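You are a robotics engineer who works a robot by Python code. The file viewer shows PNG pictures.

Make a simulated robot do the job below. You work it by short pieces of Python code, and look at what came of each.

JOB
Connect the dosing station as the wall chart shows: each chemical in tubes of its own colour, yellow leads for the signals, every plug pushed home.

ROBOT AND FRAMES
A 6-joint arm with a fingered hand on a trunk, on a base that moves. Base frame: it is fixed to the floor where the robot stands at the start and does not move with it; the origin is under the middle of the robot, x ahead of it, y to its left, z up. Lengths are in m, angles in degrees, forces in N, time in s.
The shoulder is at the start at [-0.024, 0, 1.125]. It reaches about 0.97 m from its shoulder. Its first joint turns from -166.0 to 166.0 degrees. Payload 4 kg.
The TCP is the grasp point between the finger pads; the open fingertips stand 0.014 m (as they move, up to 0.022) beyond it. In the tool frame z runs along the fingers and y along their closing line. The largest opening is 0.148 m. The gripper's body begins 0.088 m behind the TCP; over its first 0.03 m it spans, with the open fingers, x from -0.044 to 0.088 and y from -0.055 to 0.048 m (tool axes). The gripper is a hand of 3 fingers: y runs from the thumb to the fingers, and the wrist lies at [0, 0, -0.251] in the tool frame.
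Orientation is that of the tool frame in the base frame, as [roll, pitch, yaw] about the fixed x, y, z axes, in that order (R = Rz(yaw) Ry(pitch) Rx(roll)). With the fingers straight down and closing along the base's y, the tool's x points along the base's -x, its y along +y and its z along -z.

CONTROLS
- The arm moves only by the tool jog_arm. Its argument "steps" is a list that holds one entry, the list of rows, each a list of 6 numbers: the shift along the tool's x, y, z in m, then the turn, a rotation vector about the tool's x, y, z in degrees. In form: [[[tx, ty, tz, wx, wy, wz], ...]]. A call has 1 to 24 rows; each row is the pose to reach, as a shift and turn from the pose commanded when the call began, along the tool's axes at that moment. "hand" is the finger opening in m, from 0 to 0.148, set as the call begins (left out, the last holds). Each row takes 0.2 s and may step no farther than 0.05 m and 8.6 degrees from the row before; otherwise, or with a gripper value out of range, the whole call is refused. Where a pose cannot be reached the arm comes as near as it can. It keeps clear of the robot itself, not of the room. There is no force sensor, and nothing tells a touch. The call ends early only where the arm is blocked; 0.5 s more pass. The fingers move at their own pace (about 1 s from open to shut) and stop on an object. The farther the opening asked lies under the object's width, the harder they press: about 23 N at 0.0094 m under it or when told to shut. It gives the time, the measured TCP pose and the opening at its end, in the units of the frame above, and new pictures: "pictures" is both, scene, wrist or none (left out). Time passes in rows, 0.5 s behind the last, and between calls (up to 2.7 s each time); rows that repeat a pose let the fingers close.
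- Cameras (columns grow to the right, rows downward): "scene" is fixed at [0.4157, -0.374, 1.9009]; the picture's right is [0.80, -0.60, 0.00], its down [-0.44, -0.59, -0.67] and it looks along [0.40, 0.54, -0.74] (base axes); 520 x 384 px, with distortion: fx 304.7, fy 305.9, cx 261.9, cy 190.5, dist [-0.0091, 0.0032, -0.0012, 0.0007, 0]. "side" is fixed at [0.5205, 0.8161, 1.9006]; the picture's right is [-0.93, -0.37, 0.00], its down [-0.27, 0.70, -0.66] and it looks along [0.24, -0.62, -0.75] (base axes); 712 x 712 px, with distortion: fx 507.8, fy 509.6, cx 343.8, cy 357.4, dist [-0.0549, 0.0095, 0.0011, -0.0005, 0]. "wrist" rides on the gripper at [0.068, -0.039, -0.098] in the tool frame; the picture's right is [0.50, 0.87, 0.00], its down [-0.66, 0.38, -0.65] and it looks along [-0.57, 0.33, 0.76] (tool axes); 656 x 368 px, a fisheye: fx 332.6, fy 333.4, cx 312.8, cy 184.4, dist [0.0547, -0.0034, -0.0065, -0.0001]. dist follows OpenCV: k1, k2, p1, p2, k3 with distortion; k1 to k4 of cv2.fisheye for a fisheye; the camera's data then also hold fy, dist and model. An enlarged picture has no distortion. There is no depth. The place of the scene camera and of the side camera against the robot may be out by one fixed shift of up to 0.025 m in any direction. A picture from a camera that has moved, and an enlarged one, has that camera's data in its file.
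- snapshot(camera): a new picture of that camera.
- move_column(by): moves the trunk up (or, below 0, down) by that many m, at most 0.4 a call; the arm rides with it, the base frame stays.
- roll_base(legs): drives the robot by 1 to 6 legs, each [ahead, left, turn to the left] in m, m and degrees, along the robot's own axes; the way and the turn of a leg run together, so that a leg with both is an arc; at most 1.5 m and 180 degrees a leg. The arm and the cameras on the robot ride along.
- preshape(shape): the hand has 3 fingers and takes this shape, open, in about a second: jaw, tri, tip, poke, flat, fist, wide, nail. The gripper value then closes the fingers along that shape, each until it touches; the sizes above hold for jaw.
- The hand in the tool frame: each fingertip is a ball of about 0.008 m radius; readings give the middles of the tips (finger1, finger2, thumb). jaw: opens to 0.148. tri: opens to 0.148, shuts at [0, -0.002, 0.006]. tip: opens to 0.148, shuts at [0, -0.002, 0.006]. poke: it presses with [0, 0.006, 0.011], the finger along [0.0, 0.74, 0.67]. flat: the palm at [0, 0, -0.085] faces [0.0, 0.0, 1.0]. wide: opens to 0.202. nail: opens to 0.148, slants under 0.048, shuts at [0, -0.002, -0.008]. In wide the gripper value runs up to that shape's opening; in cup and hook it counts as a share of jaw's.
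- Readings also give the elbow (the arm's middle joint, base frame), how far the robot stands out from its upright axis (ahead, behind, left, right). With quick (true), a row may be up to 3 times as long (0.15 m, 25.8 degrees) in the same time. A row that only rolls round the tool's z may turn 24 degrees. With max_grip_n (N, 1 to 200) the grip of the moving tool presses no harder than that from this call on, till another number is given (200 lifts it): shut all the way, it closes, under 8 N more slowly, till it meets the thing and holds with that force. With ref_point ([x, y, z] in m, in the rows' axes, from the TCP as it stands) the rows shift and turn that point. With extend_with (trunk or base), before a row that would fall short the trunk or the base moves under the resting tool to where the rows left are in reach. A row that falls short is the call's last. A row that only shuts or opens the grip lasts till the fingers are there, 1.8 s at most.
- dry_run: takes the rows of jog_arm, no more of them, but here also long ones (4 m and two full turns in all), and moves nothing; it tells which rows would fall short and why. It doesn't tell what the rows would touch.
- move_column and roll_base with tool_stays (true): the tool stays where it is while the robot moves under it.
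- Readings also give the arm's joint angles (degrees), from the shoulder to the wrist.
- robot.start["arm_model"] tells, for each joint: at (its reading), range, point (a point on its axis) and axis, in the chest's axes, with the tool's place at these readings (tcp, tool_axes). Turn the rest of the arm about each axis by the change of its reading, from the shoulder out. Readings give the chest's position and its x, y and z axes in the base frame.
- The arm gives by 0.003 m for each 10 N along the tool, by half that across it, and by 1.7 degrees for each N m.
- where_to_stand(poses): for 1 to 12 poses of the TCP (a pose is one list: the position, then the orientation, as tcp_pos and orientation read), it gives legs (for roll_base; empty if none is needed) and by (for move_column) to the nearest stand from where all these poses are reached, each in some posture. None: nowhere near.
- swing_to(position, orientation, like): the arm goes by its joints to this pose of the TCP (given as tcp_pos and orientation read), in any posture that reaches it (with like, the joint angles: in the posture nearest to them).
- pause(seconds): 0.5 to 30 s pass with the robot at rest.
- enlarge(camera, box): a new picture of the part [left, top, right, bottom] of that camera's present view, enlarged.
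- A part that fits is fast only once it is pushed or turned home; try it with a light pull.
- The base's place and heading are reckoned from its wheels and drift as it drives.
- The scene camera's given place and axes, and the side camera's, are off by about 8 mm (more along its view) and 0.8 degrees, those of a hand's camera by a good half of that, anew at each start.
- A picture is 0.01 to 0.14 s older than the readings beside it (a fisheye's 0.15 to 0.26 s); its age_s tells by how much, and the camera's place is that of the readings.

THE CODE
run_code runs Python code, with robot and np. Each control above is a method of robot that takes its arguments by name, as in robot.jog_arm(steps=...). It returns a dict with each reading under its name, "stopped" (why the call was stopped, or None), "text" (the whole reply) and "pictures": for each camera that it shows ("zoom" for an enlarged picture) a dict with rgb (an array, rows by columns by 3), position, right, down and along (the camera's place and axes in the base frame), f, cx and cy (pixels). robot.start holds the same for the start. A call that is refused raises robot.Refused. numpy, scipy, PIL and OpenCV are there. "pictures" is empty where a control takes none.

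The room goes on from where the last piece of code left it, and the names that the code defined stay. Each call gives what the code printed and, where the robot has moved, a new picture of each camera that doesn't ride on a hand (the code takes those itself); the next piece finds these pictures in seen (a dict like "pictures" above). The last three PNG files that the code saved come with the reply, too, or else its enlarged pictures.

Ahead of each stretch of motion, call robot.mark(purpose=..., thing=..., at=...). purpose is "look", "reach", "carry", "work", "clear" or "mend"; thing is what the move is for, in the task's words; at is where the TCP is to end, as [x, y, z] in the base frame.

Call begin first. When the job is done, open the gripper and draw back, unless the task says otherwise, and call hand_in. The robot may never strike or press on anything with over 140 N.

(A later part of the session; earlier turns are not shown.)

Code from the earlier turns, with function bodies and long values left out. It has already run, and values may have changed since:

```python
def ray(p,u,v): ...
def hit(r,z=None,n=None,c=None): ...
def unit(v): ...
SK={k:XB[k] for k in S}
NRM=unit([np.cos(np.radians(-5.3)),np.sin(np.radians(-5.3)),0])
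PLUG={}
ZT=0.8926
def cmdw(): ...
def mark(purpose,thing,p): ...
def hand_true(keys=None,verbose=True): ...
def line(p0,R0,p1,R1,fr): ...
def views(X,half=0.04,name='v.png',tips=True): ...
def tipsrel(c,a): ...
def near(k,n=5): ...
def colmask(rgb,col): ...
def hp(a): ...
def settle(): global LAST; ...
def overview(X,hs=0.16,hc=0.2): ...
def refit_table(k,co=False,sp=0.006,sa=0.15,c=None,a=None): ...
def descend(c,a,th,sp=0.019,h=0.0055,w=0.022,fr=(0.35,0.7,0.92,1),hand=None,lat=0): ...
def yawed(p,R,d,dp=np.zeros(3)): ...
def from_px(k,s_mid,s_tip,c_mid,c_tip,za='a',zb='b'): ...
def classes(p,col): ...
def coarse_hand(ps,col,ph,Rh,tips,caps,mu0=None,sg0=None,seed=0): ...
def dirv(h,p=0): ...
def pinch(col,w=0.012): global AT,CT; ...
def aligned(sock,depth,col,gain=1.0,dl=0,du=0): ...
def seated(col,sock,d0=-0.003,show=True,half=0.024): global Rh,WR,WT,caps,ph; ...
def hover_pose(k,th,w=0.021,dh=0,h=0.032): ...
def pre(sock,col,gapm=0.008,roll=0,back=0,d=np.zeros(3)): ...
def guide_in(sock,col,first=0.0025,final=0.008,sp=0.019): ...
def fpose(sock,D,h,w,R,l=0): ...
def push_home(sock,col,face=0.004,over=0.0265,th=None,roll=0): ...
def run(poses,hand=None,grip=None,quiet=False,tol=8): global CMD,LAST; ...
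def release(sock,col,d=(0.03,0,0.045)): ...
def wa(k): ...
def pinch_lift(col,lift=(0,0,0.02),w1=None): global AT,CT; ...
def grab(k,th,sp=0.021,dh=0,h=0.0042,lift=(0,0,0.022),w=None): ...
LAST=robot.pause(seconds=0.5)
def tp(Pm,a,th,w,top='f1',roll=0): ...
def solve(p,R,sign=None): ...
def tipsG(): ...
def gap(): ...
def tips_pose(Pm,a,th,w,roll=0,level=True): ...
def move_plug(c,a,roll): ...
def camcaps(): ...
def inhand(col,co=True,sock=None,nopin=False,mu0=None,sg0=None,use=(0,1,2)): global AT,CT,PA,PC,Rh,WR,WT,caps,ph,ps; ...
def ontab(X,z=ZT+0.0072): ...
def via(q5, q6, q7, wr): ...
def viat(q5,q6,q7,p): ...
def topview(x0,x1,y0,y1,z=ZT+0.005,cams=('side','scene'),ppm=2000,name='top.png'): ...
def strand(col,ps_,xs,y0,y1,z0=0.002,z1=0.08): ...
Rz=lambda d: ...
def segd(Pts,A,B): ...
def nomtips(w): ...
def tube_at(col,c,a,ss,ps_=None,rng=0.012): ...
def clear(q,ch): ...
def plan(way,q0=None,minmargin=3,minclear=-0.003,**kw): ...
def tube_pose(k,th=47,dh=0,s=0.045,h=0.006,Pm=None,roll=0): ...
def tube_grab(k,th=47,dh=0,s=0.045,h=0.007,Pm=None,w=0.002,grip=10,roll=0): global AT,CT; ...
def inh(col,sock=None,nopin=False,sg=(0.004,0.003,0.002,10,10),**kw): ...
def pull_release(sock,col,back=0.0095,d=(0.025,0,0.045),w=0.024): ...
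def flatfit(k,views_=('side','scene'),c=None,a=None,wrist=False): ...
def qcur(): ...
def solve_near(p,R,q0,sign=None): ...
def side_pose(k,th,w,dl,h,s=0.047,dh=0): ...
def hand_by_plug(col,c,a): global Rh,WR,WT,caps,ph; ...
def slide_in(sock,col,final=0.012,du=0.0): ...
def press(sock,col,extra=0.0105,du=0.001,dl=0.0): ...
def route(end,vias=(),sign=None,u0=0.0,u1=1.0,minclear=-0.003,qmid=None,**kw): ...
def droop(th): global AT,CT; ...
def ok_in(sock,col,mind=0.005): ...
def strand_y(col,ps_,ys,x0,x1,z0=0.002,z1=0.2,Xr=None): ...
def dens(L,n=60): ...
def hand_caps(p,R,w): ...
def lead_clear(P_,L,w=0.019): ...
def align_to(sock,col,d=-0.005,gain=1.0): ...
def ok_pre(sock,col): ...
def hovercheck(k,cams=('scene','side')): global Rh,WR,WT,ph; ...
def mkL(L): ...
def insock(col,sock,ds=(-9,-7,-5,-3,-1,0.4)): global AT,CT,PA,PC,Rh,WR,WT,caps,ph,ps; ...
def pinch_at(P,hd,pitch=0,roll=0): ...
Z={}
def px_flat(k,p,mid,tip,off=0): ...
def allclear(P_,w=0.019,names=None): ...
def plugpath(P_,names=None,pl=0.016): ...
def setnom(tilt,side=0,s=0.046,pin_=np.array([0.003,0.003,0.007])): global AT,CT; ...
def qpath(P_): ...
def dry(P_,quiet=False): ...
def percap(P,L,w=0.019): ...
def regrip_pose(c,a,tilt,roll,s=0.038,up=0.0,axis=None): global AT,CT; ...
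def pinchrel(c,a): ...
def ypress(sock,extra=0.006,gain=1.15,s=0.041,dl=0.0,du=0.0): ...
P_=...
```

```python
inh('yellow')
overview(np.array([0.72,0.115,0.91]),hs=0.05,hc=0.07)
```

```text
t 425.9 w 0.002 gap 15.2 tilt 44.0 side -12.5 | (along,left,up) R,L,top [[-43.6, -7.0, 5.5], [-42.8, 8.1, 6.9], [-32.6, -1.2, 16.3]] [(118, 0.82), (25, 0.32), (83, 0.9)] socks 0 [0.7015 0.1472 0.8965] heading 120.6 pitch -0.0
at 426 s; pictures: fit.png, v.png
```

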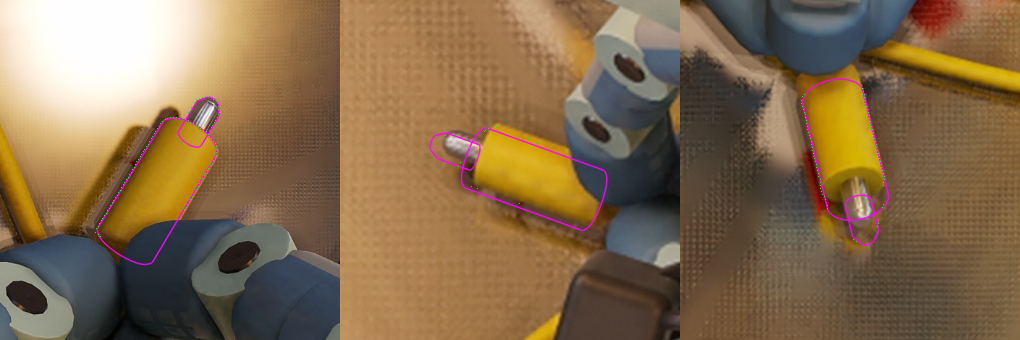

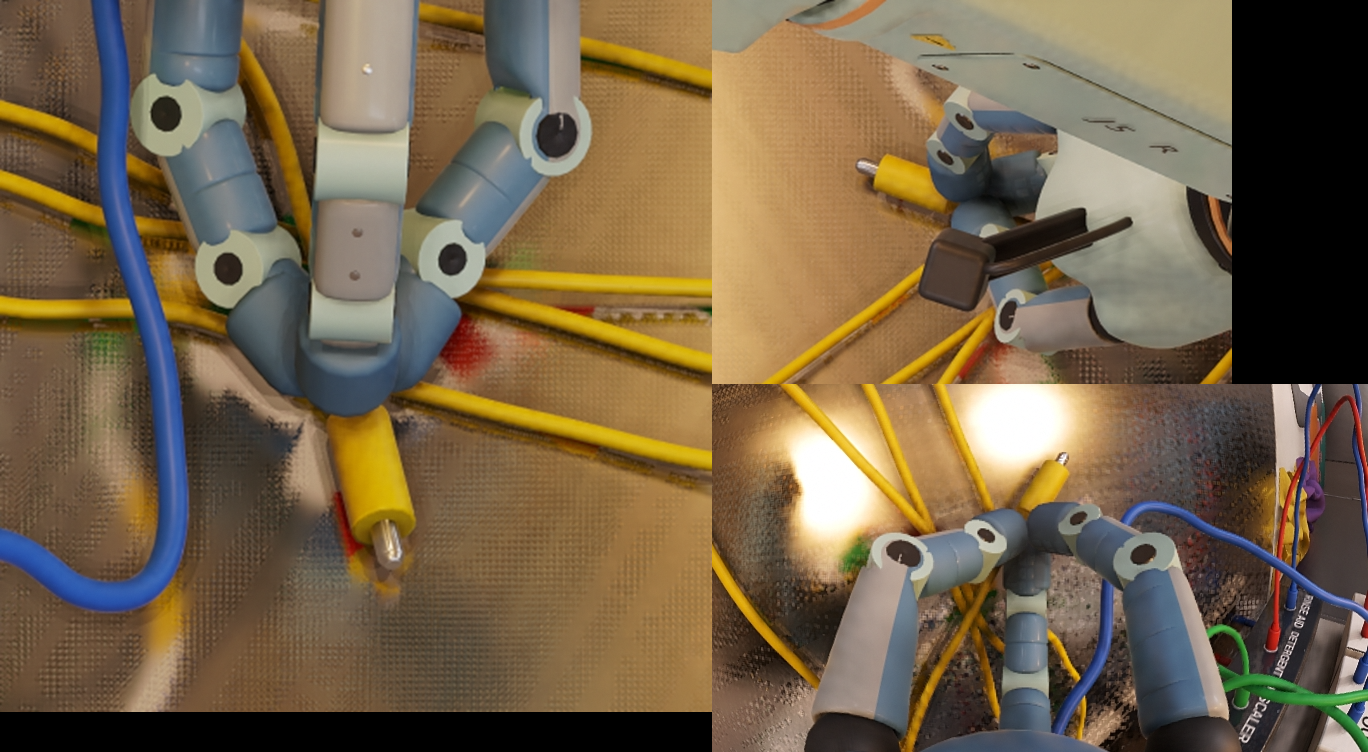

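```python
p,R=cmdw()
mark('carry','yellow lead plug to D',SK['D']-NRM*0.07)
r=run([(p+np.array([-0.3*z,0.1*z,z]),R) for z in (0.005,0.012,0.022)])
print(gap())
```

```text
t 427.4 err [-1.2 -1.   1.4] [ 0.1 -0.3 -0.2] w 0.0001 tips [[6.5, 3.4, 5.4], [-4.3, 2.3, 4.9], [-0.4, -6.9, 5.2]] q [ 28.  44.  84.  32.  83. -92.]
9.99699954986495
at 427 s; pictures: scene, side
```

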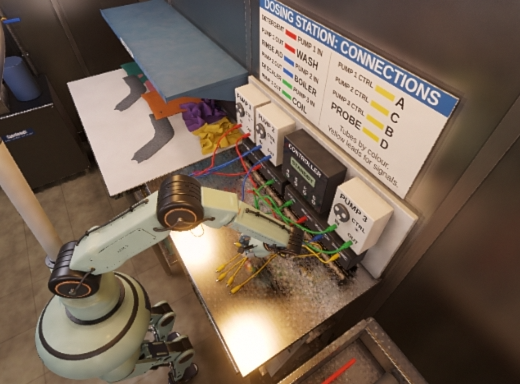

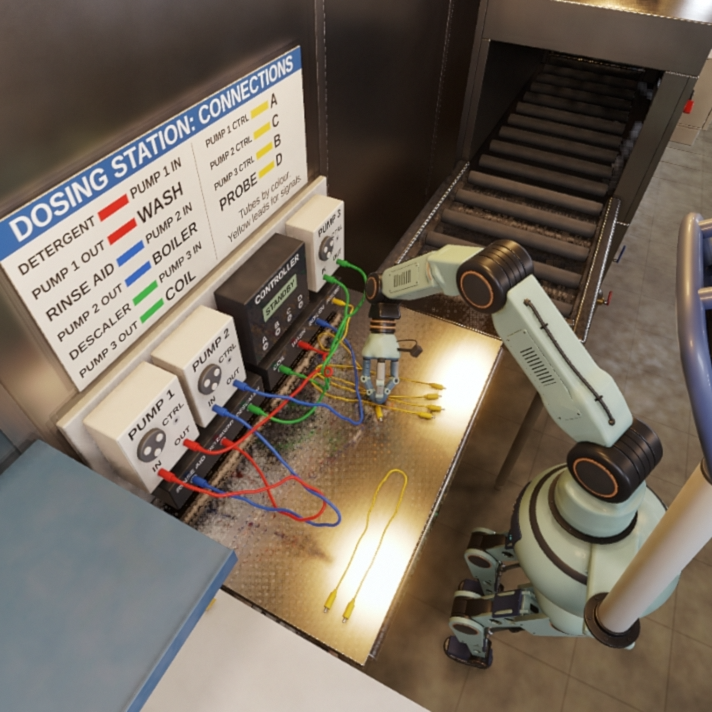

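```python
inh('yellow',use=(0,2))
overview(np.array([0.715,0.115,0.92]),hs=0.06,hc=0.08)
```

```text
t 427.4 w 0.0001 gap 10.0 tilt 48.4 side -13.2 | (along,left,up) R,L,top [[-40.7, -1.5, 23.7], [-39.0, 8.3, 22.6], [-32.9, 1.3, 30.8]] [(115, 1.0), (109, 0.94)] socks 0 [0.7    0.1468 0.8979] heading 121.0 pitch -4.3
at 427 s; pictures: fit.png, v.png
```

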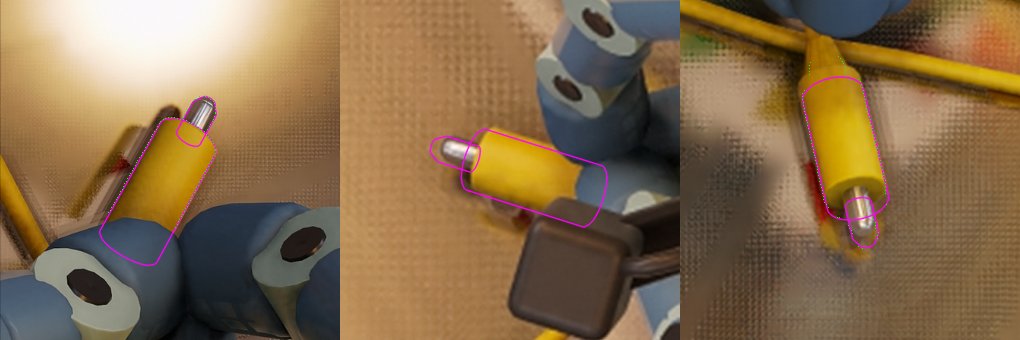

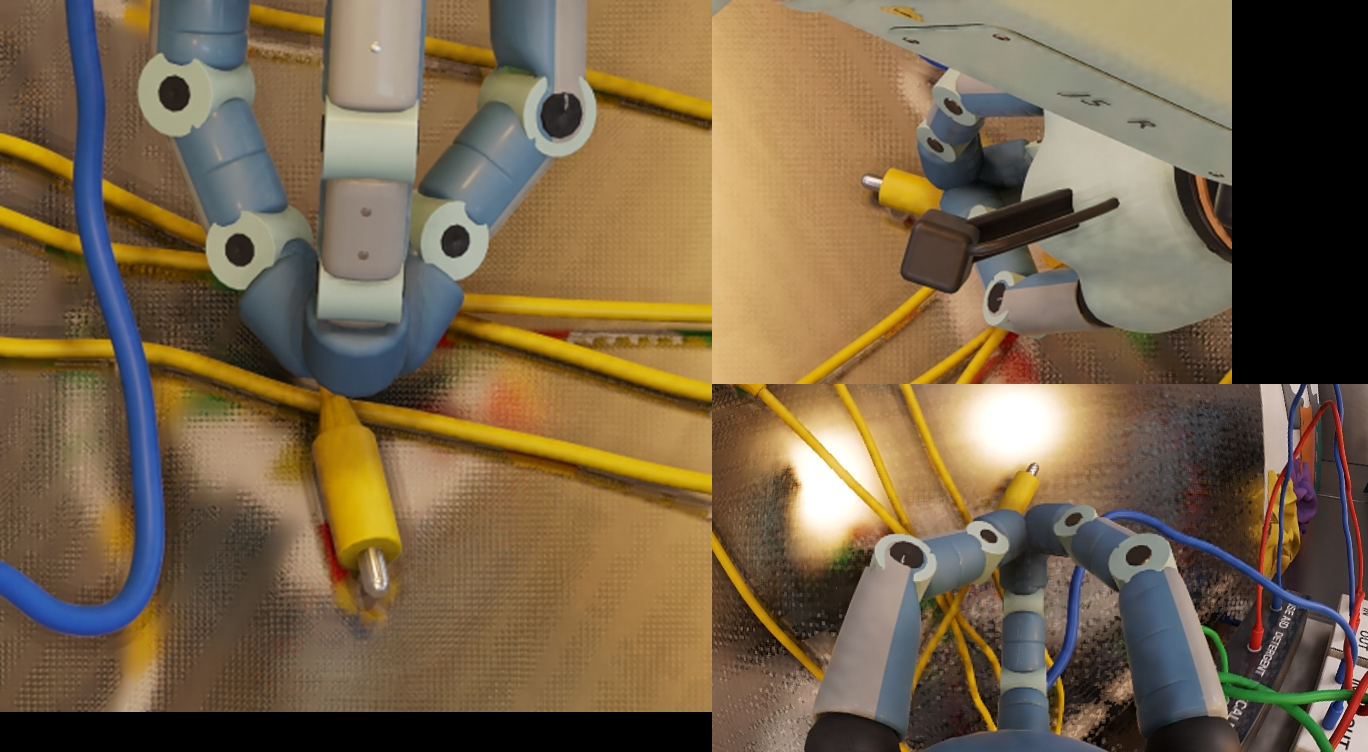

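```python
import linecache,re
names=sorted([k for k in linecache.cache if re.fullmatch(r'code\d+',k)],key=lambda s:int(s[4:]))
print(len(names),names[:3],names[-3:])
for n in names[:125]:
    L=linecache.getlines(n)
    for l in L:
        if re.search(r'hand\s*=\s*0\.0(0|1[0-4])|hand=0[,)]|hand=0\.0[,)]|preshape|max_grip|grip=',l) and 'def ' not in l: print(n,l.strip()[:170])
```

```text
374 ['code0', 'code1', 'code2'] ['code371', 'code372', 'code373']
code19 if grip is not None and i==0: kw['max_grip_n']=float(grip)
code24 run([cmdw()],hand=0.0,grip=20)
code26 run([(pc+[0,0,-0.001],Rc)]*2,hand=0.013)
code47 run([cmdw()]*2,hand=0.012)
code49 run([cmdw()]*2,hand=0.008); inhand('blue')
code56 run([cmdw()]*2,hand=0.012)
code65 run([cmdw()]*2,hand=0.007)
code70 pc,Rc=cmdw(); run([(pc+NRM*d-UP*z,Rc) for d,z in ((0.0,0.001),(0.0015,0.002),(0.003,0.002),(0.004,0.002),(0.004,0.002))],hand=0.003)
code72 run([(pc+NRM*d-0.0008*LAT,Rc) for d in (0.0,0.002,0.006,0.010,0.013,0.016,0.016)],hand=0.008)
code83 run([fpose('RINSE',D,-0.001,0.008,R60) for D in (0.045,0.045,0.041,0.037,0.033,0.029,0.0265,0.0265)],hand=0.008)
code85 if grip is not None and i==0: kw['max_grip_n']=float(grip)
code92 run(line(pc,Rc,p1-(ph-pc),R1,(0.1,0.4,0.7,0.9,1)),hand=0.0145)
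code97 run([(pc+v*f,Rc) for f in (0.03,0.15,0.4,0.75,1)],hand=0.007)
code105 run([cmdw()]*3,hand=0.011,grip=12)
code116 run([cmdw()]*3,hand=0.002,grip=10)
at 427 s; pictures: none, as the robot has not moved
```

```python
c,a=px_flat('Y2b',Z['a'],(356,490),(378,596))
flatfit('Y2b',('side',),c,a); c,a=PLUG['Y2b']; a=unit(a*[1,1,0])
ph,Rh,WT,WR,ob=hand_true(verbose=False); pc,Rc=cmdw(); print((ph-pc)*1000); tipsrel(c,a)
T=np.array(LAST['fingertips']); mid=ph+Rh@((T[1]+T[2])/2); print(mid-[0,0,ZT], mid-c)
views(mid,half=0.03)
```

```text
Y2b [0.7012 0.1453 0.8989] heading 121.0 pitch -5.3 [(135, 0.94)]
[-1.1713 -0.9646  1.3598]
f1 over table 38.5 along -28.6 lat 1.2 up 32.3 dist 32.3
f2 over table 32.1 along -36.9 lat -1.5 up 25.8 dist 25.8
th over table 30.9 along -35.2 lat 8.3 up 24.7 dist 26.0
[0.7168 0.1126 0.0315] [ 0.0157 -0.0327  0.0252]
at 427 s; pictures: v.png
```

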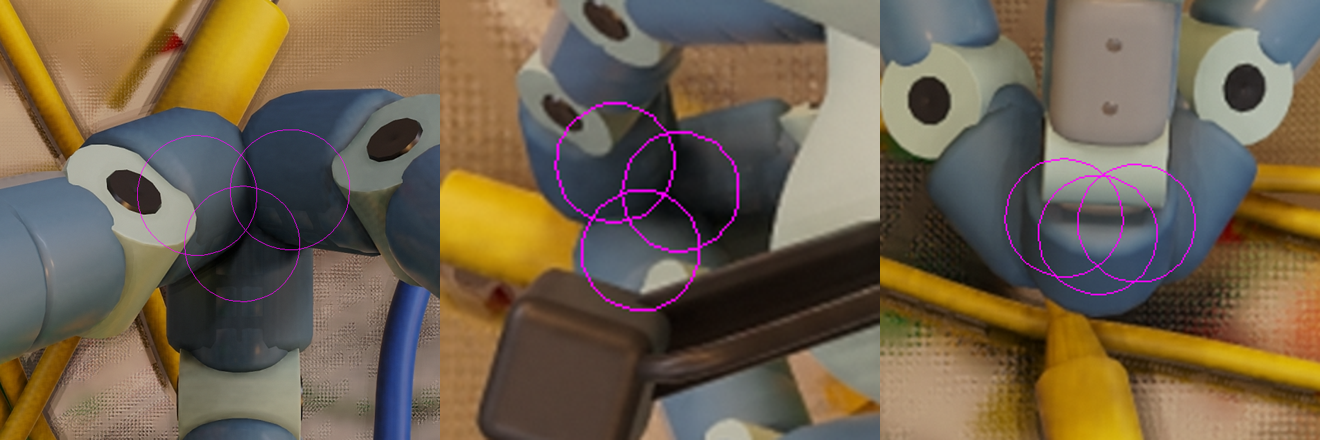

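```python
pc,Rc=cmdw(); off=pc-mid          # commanded TCP minus true fingertip midpoint
def atmid(P,z): return (np.array([P[0],P[1],ZT+z])+off,Rc)
P0=c-0.015*a; dr=dirv(117)
rows=[atmid(P0-0.008*a,0.030),atmid(P0,0.0255),atmid(P0,0.0195)]+[atmid(P0+dr*d,0.019) for d in (0.004,0.013,0.024,0.032,0.035)]
mark('mend','yellow lead plug, slid clear of a crossing cord',rows[-1][0])
run(rows)
P1=P0+dr*0.035
run([atmid(P1,0.026),atmid(P1-dr*0.010,0.034),atmid(P1-dr*0.024,0.036)],hand=0.017)
```

```text
t 429.4 err [ 0.7 -0.8  0.4] [ 0.1 -0.3 -0.2] w 0.0 tips [[7.3, 4.1, 6.5], [-4.3, 2.3, 4.9], [0.4, -4.7, 5.3]] q [ 24.  40.  95.  35.  75. -94.]
t 430.4 err [-1.1 -1.   1.5] [ 0.  -0.3  0.1] w 0.0165 tips [[13.6, 7.2, 6.2], [-14.2, 7.9, 6.3], [0.1, -16.0, 6.7]] q [ 26.  40.  91.  34.  79. -93.]
at 430 s; pictures: scene, side
```

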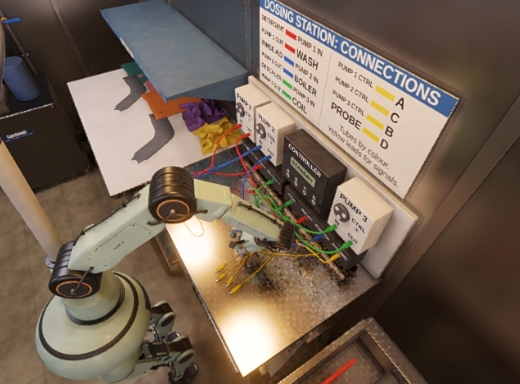

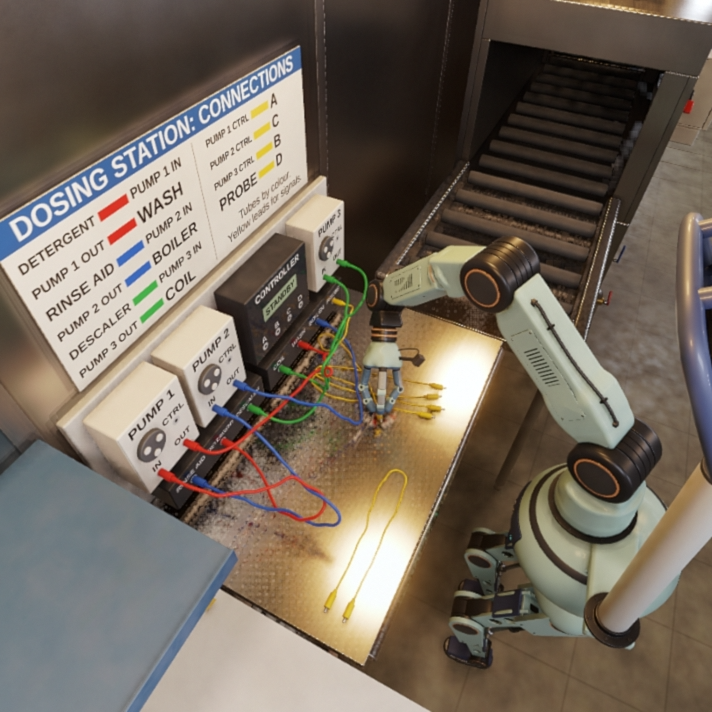

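```python
overview(np.array([0.70,0.15,0.91]),hs=0.06,hc=0.08)
```

```text
at 430 s; pictures: v.png
```

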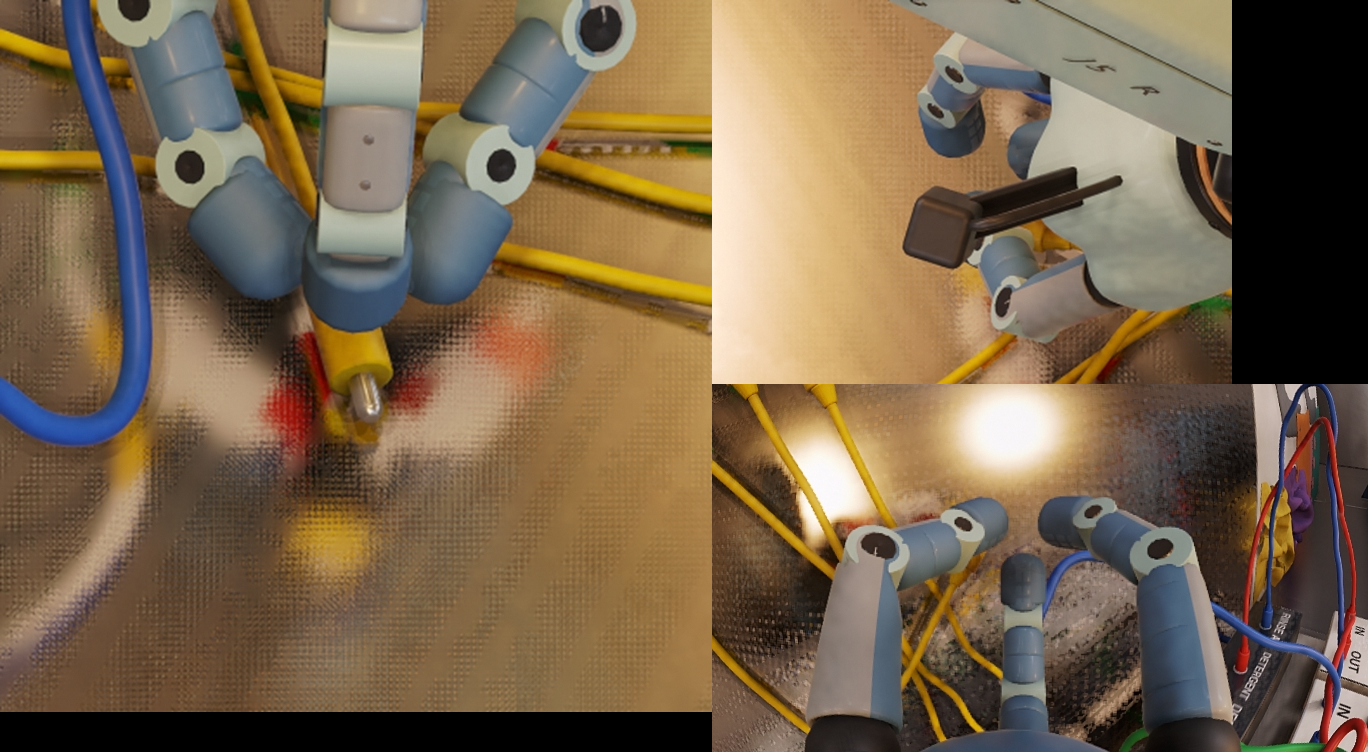

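```python
c,a=px_flat('Y2b',Z['a'],(345,318),(372,420)); print(c,a)
flatfit('Y2b',('side',),c,a); c,a=PLUG['Y2b']
for uv in [(20,160),(140,163),(510,255),(700,293)]: print('Y4b cord',hit(ray(Z['a'],*uv),z=ZT+0.00215).round(4))
for uv in [(20,42),(200,75),(300,100),(430,112),(700,125),(700,200)]: print('Y3b/Y4a cord',hit(ray(Z['a'],*uv),z=ZT+0.003).round(4))
for uv in [(240,5),(265,100),(305,200)]: print('own cord',hit(ray(Z['a'],*uv),z=ZT+0.0075).round(4))
print(c-0.036*a,c-0.043*a)
```

```text
[0.7003 0.1466 0.8988] [-0.5259  0.8506  0.    ]
Y2b [0.6999 0.148  0.8989] heading 121.4 pitch 3.4 [(60, 0.75)]
Y4b cord [0.7828 0.1202 0.8948]
Y4b cord [0.7598 0.1118 0.8948]
Y4b cord [0.6823 0.1054 0.8948]
Y4b cord [0.6439 0.1    0.8948]
Y3b/Y4a cord [0.7938 0.0924 0.8956]
Y3b/Y4a cord [0.7561 0.0865 0.8956]
Y3b/Y4a cord [0.7347 0.0848 0.8956]
Y3b/Y4a cord [0.7088 0.0777 0.8956]
Y3b/Y4a cord [0.6563 0.0601 0.8956]
Y3b/Y4a cord [0.6507 0.0784 0.8956]
own cord [0.7537 0.0694 0.9001]
own cord [0.7404 0.0909 0.9001]
own cord [0.7242 0.1118 0.9001]
[0.7186 0.1173 0.8967] [0.7222 0.1113 0.8963]
at 430 s; pictures: 2604_zoom.png
```

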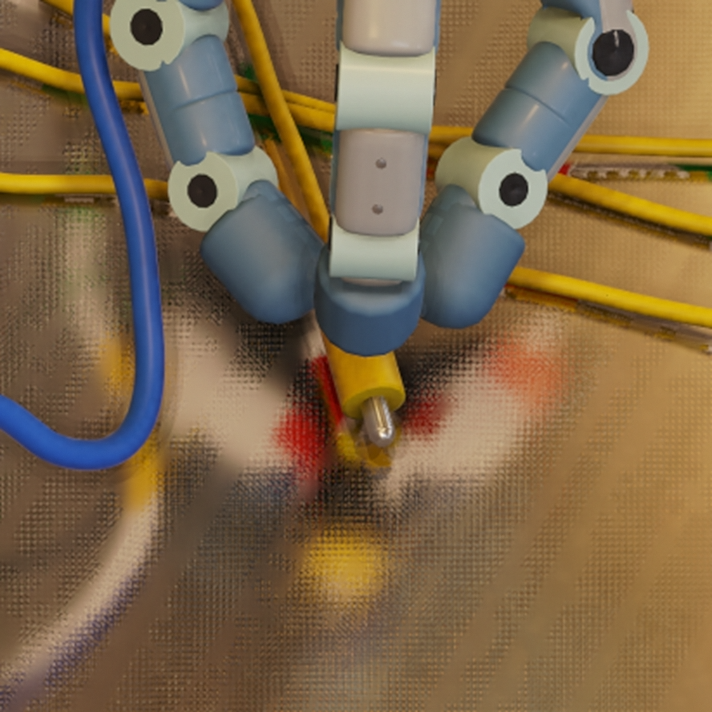

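```python
a=unit(a*[1,1,0]); ph,Rh,WT,WR,ob=hand_true(verbose=False); pc,Rc=cmdw(); off=ph-pc
Pm=c-0.016*a; Pm[2]=ZT+0.0062
p1,R1=tips_pose(Pm,Rz(-6)@a,45,0.016); p1=p1-off
allclear([(p1,R1)],0.02,['G2','B2'])
mark('mend','yellow lead plug, shifted clear of a crossing cord',p1+dirv(112)*0.045)
run([(pc+(p1-pc)*np.array([fx,fx,fz]),line(pc,Rc,p1,R1,[fx])[0][1]) for fx,fz in ((0.6,0.2),(0.95,0.55),(1,0.88),(1,1))],hand=0.021)
run([cmdw()]*2,hand=0.008,grip=10); print(gap())
```

```text
G2: -10/10
B2: -1/5
t 431.6 err [ 0.2 -3.   3.4] [ 0.2 -0.2 -0.3] w 0.0209 tips [[16.4, 9.1, 6.5], [-15.2, 9.0, 5.8], [0.2, -16.1, 4.4]] q [ 25.  46.  84.  30.  83. -96.]
t 432.5 err [-0.6 -1.5  2.5] [ 0.2 -0.4 -0.4] w 0.0115 tips [[7.5, 3.9, 2.7], [-11.1, 9.2, 6.1], [-0.3, -12.3, 5.0]] q [ 25.  46.  84.  30.  82. -96.]
24.085265205099986
at 432 s; pictures: scene, side, 2608_zoom.png, 2609_zoom.png, 2610_zoom.png
```

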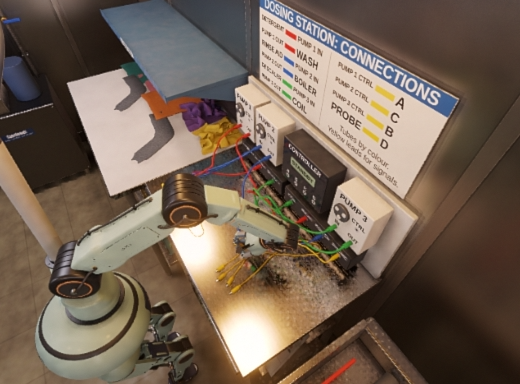

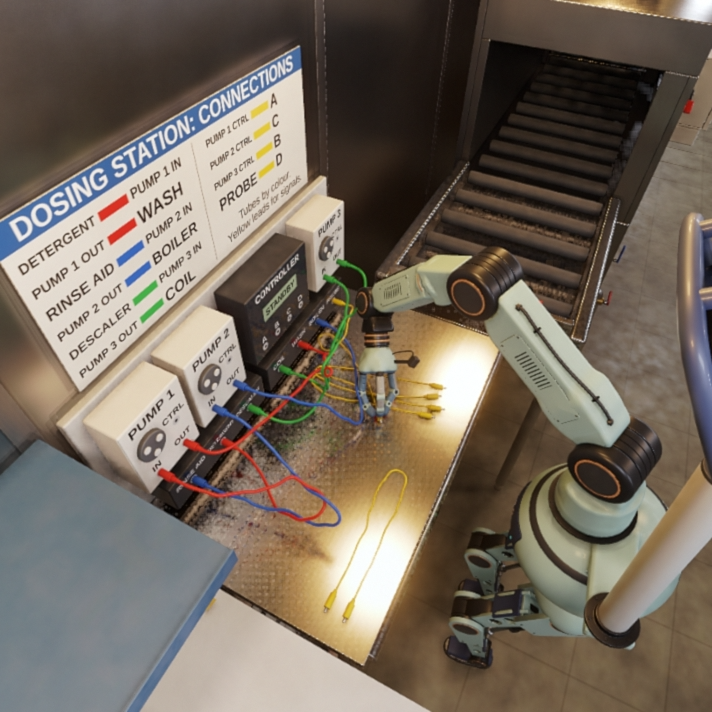

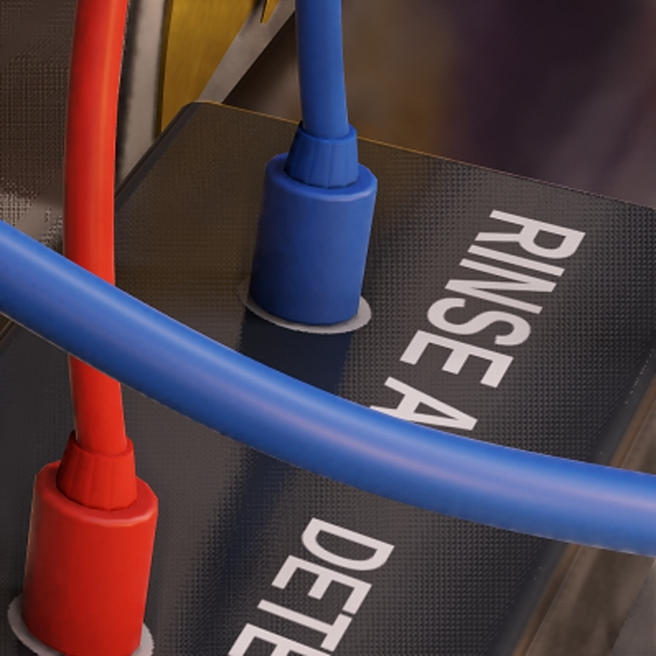

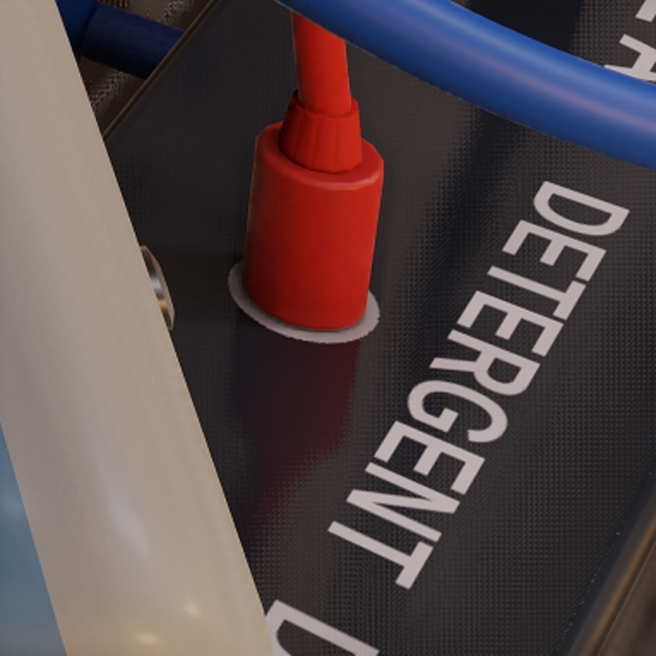

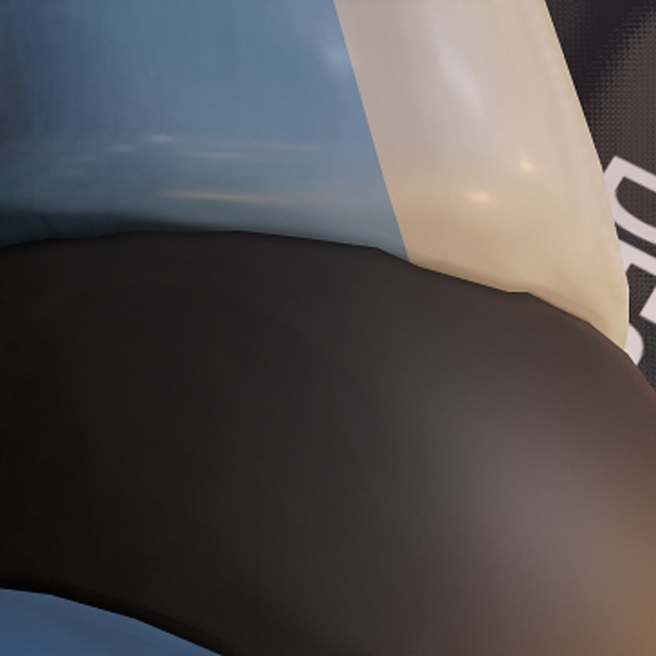

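```python
overview(np.array([0.70,0.145,0.91]),hs=0.05,hc=0.07)
ph,Rh,WT,WR,ob=hand_true(verbose=False); tipsrel(c,a)
```

```text
f1 over table 21.0 along -7.2 lat -0.8 up 14.7 dist 14.7
f2 over table 9.2 along -15.9 lat -13.9 up 2.9 dist 14.2
th over table 8.8 along -14.9 lat 10.1 up 2.5 dist 10.4
at 432 s; pictures: v.png
```

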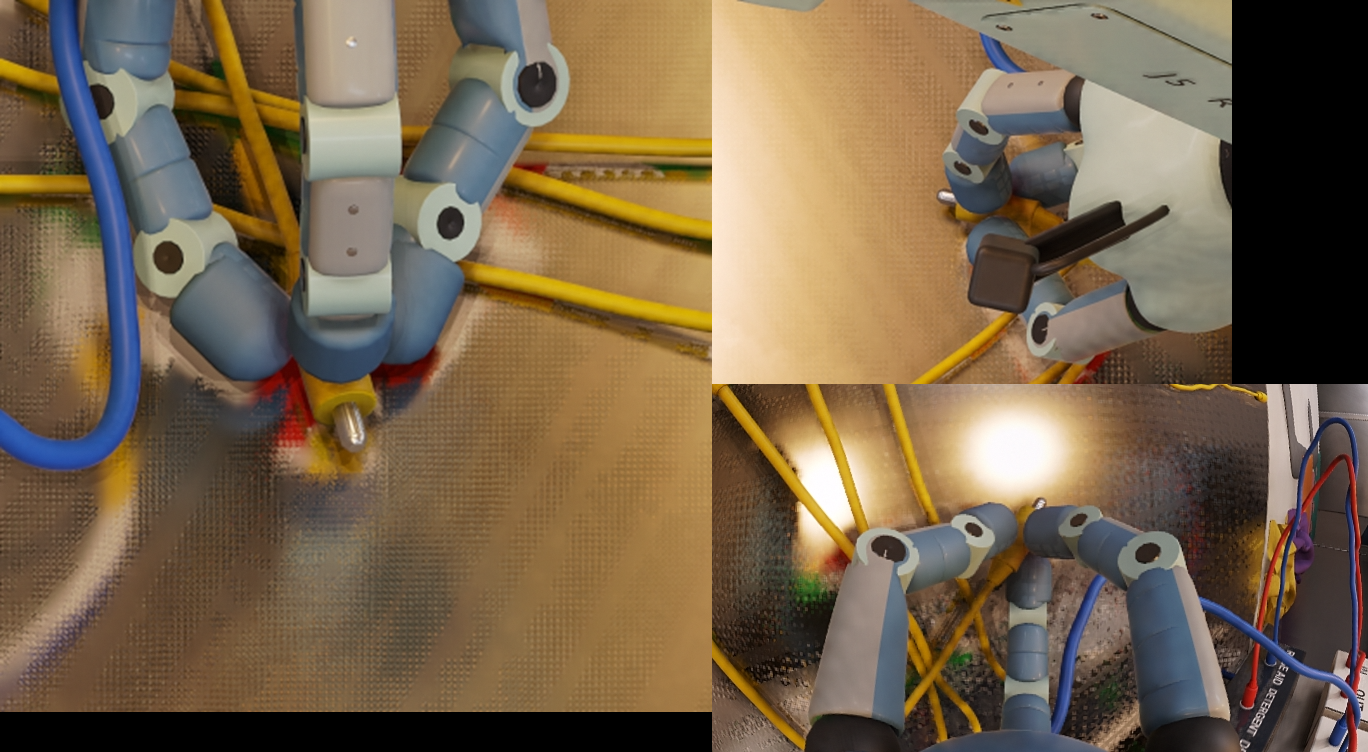

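```python
pc,Rc=cmdw(); dr=dirv(124)
run([(pc+dr*d+np.array([0,0,z]),Rc) for d,z in ((0.002,0.004),(0.012,0.006),(0.027,0.006),(0.040,0.005),(0.046,0.001))]); print(gap())
pc,Rc=cmdw()
run([(pc+dr*d+np.array([0,0,z]),Rc) for d,z in ((0,0.001),(0,0.004),(-0.008,0.018),(-0.022,0.027),(-0.028,0.028))],hand=0.02)
```

```text
t 434.0 err [ 0.2 -2.5  1.8] [ 0.1 -0.4 -0.4] w 0.0092 tips [[7.4, 4.5, 3.7], [-9.9, 9.2, 5.8], [-0.1, -11.9, 6.0]] q [ 22.  41.  94.  32.  77. -97.]
23.265639900935454
t 435.8 err [-0.3 -1.3  0.3] [ 0.  -0.4 -0.4] w 0.0216 tips [[16.3, 8.6, 6.6], [-16.1, 9.3, 6.6], [0.0, -18.9, 6.4]] q [ 24.  41.  89.  30.  82. -95.]
at 436 s; pictures: scene, side
```

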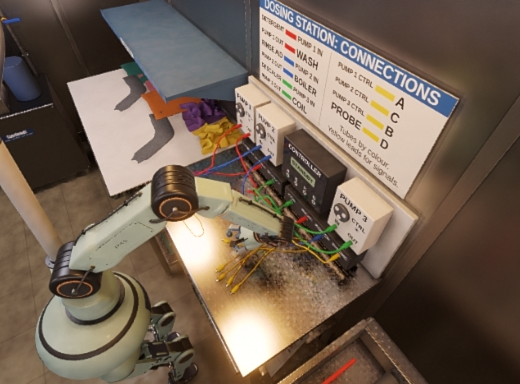

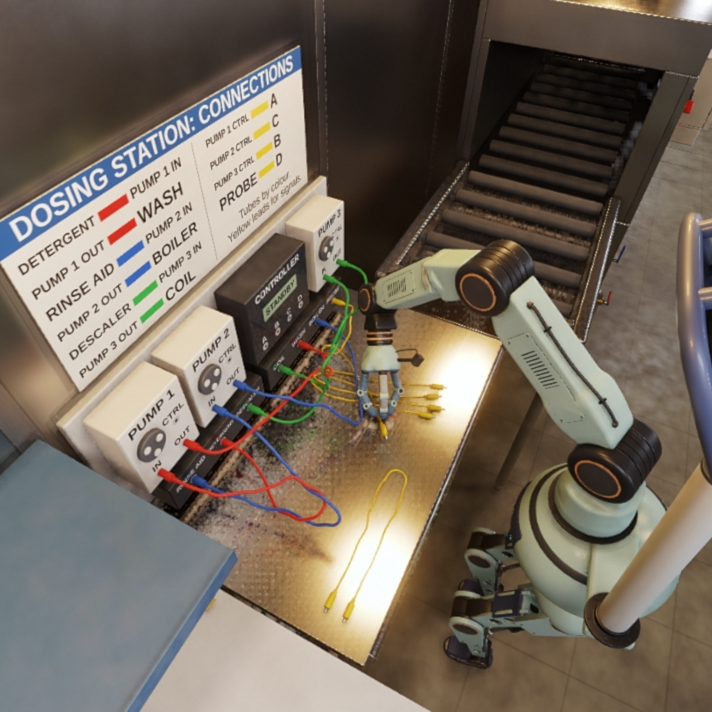

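```python
overview(np.array([0.685,0.17,0.91]),hs=0.06,hc=0.08)
```

```text
at 436 s; pictures: v.png
```

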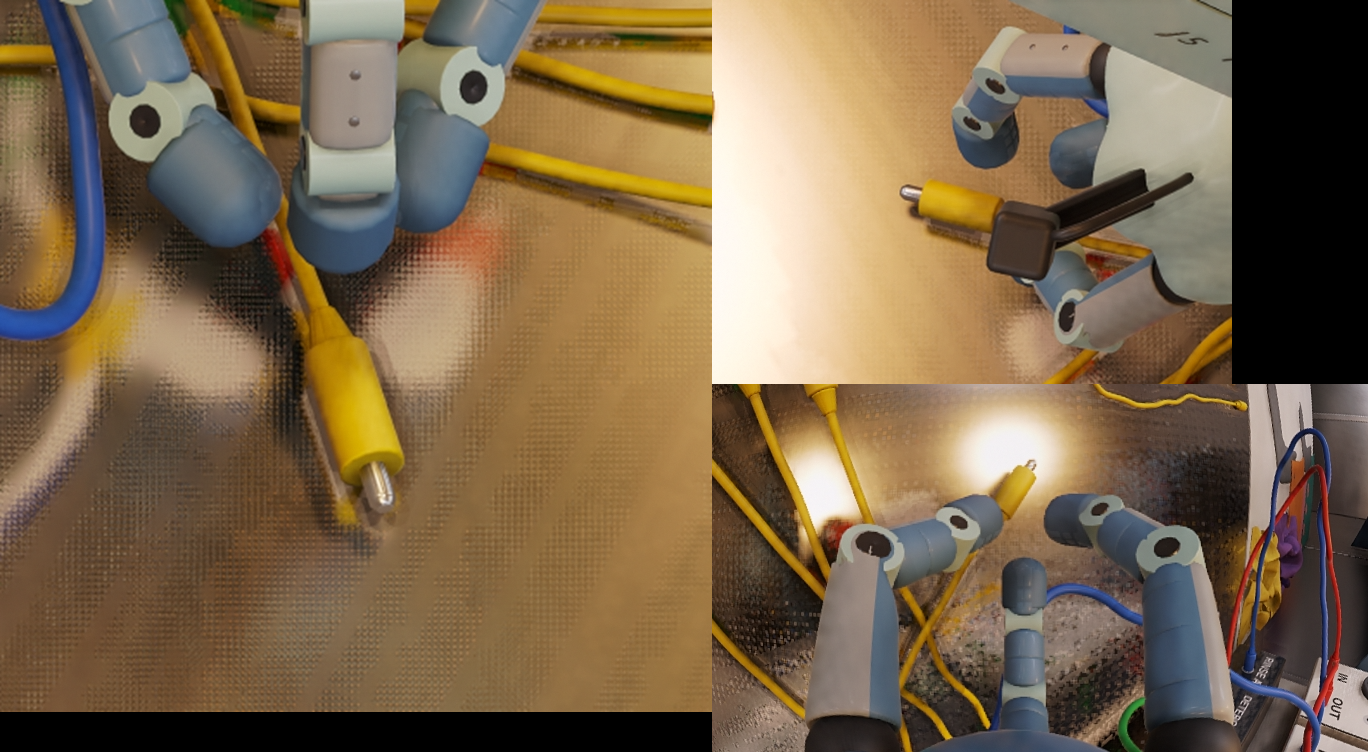

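```python
c,a=px_flat('Y2b',Z['a'],(352,400),(384,510))
flatfit('Y2b',('side','scene'),c,a); c,a=PLUG['Y2b']
ph,Rh,WT,WR,ob=hand_true(verbose=False); print((ph-cmdw()[0])*1000); tipsrel(c,a)
g=tube_pose('Y2b',45,-8,s=0.042,h=0.0065); allclear([g],0.02,['G2','B2'])
```

```text
Y2b [0.6738 0.1872 0.8989] heading 124.5 pitch -2.9 [(137, 0.92), (114, 0.93)]
[ 0.055  -1.625  -0.7031]
f1 over table 51.0 along -29.4 lat -1.6 up 43.4 dist 43.4
f2 over table 31.6 along -50.5 lat -15.0 up 22.8 dist 27.3
th over table 31.5 along -45.4 lat 17.0 up 22.9 dist 28.6
G2: -2/10
B2: -4/5
at 436 s; pictures: 2633_zoom.png, 2634_zoom.png, 2635_zoom.png
```

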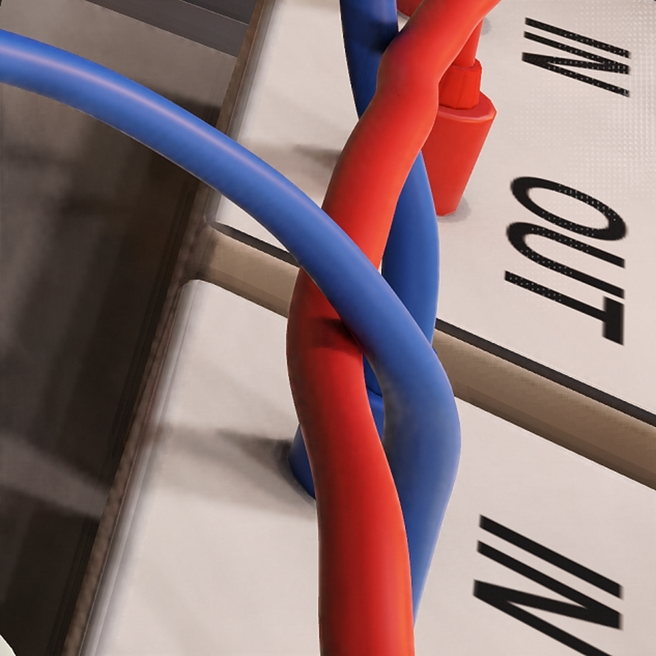

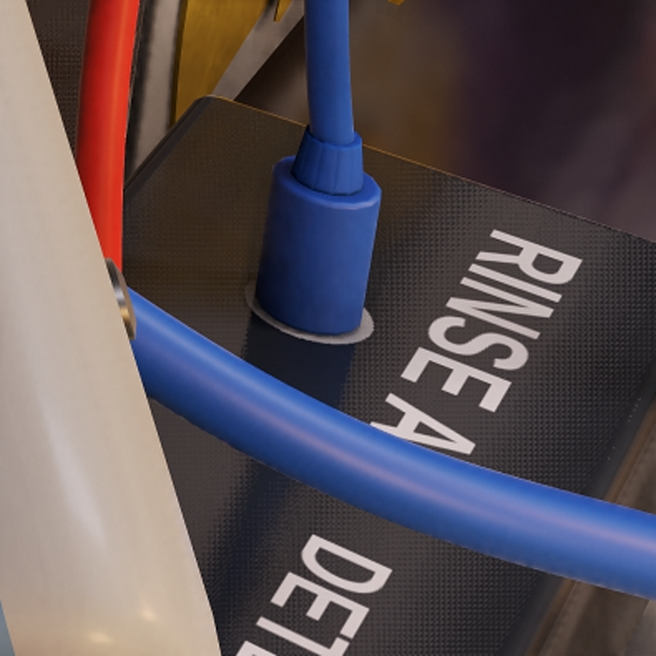

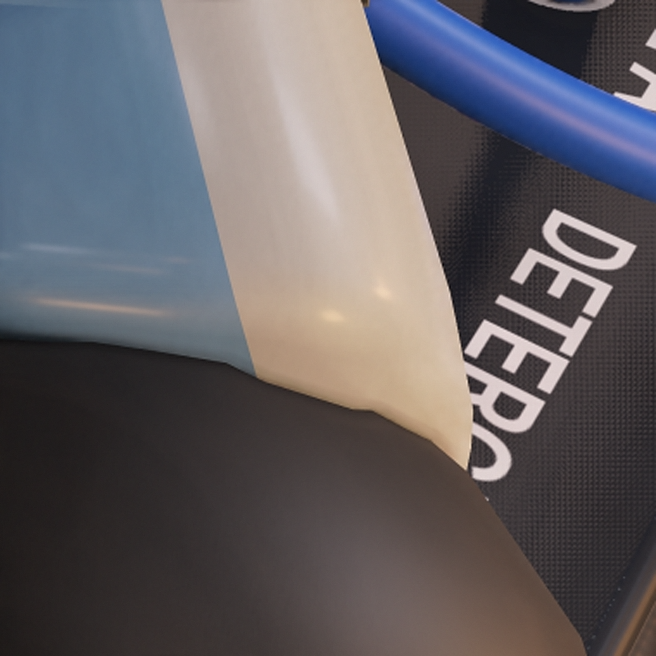

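```python
mark('reach','yellow lead plug',g[0])
tube_grab('Y2b',45,-8,s=0.044,h=0.0065,w=0.0); print(gap())
p,R=cmdw()
mark('carry','yellow lead plug to D',SK['D']-NRM*0.07)
r=run([(p+np.array([-0.45*z,0.1*z,z]),R) for z in (0.004,0.011,0.022)])
print(gap())
```

```text
t 437.1 err [-1.  -3.2  2.4] [ 0.1 -0.2 -0.1] w 0.021 tips [[16.3, 8.6, 6.6], [-15.2, 10.2, 4.6], [-0.2, -15.8, 5.0]] q [ 24.  44.  88.  30.  81. -97.]
t 438.2 err [-0.1 -2.3  3.5] [ 0.1 -0.3  0. ] w 0.0 tips [[6.9, 5.1, 6.3], [-8.2, 6.1, 7.5], [-0.5, -7.1, 7.6]] q [ 24.  44.  88.  30.  81. -97.]
15.28201557386983
t 439.7 err [ 1.3 -1.2  0.7] [ 0.1 -0.3  0. ] w 0.0 tips [[6.2, 4.3, 7.6], [-7.3, 6.0, 7.6], [0.0, -6.0, 7.0]] q [ 24.  41.  90.  30.  82. -97.]
14.058805070133094
at 440 s; pictures: scene, side
```

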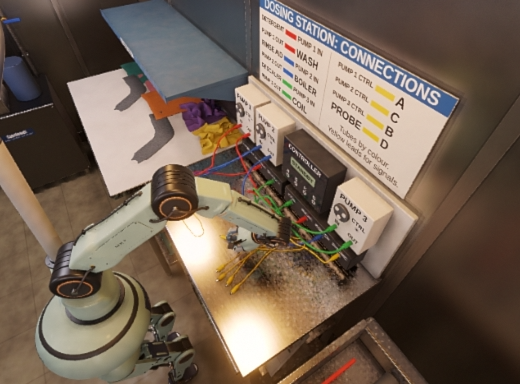

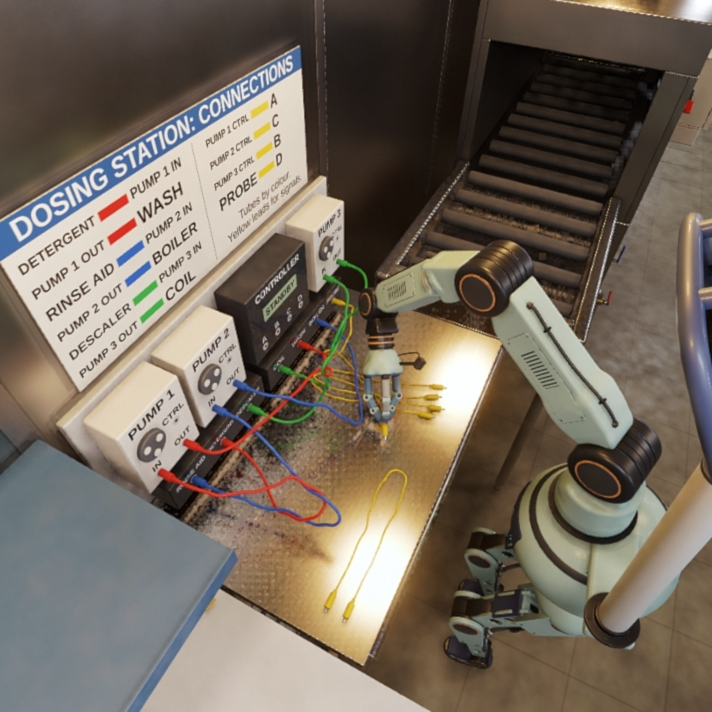

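```python
inh('yellow',use=(1,2))
overview(np.array([0.685,0.16,0.92]),hs=0.06,hc=0.08)
```

```text
t 439.7 w 0.0 gap 14.1 tilt 57.6 side 2.8 | (along,left,up) R,L,top [[-46.2, -8.0, -0.7], [-47.2, 6.0, -0.1], [-40.8, 0.5, 8.5]] [(90, 0.94), (125, 0.85)] socks 1 [0.672  0.1976 0.9124] heading 113.5 pitch -12.6
at 440 s; pictures: fit.png, v.png
```

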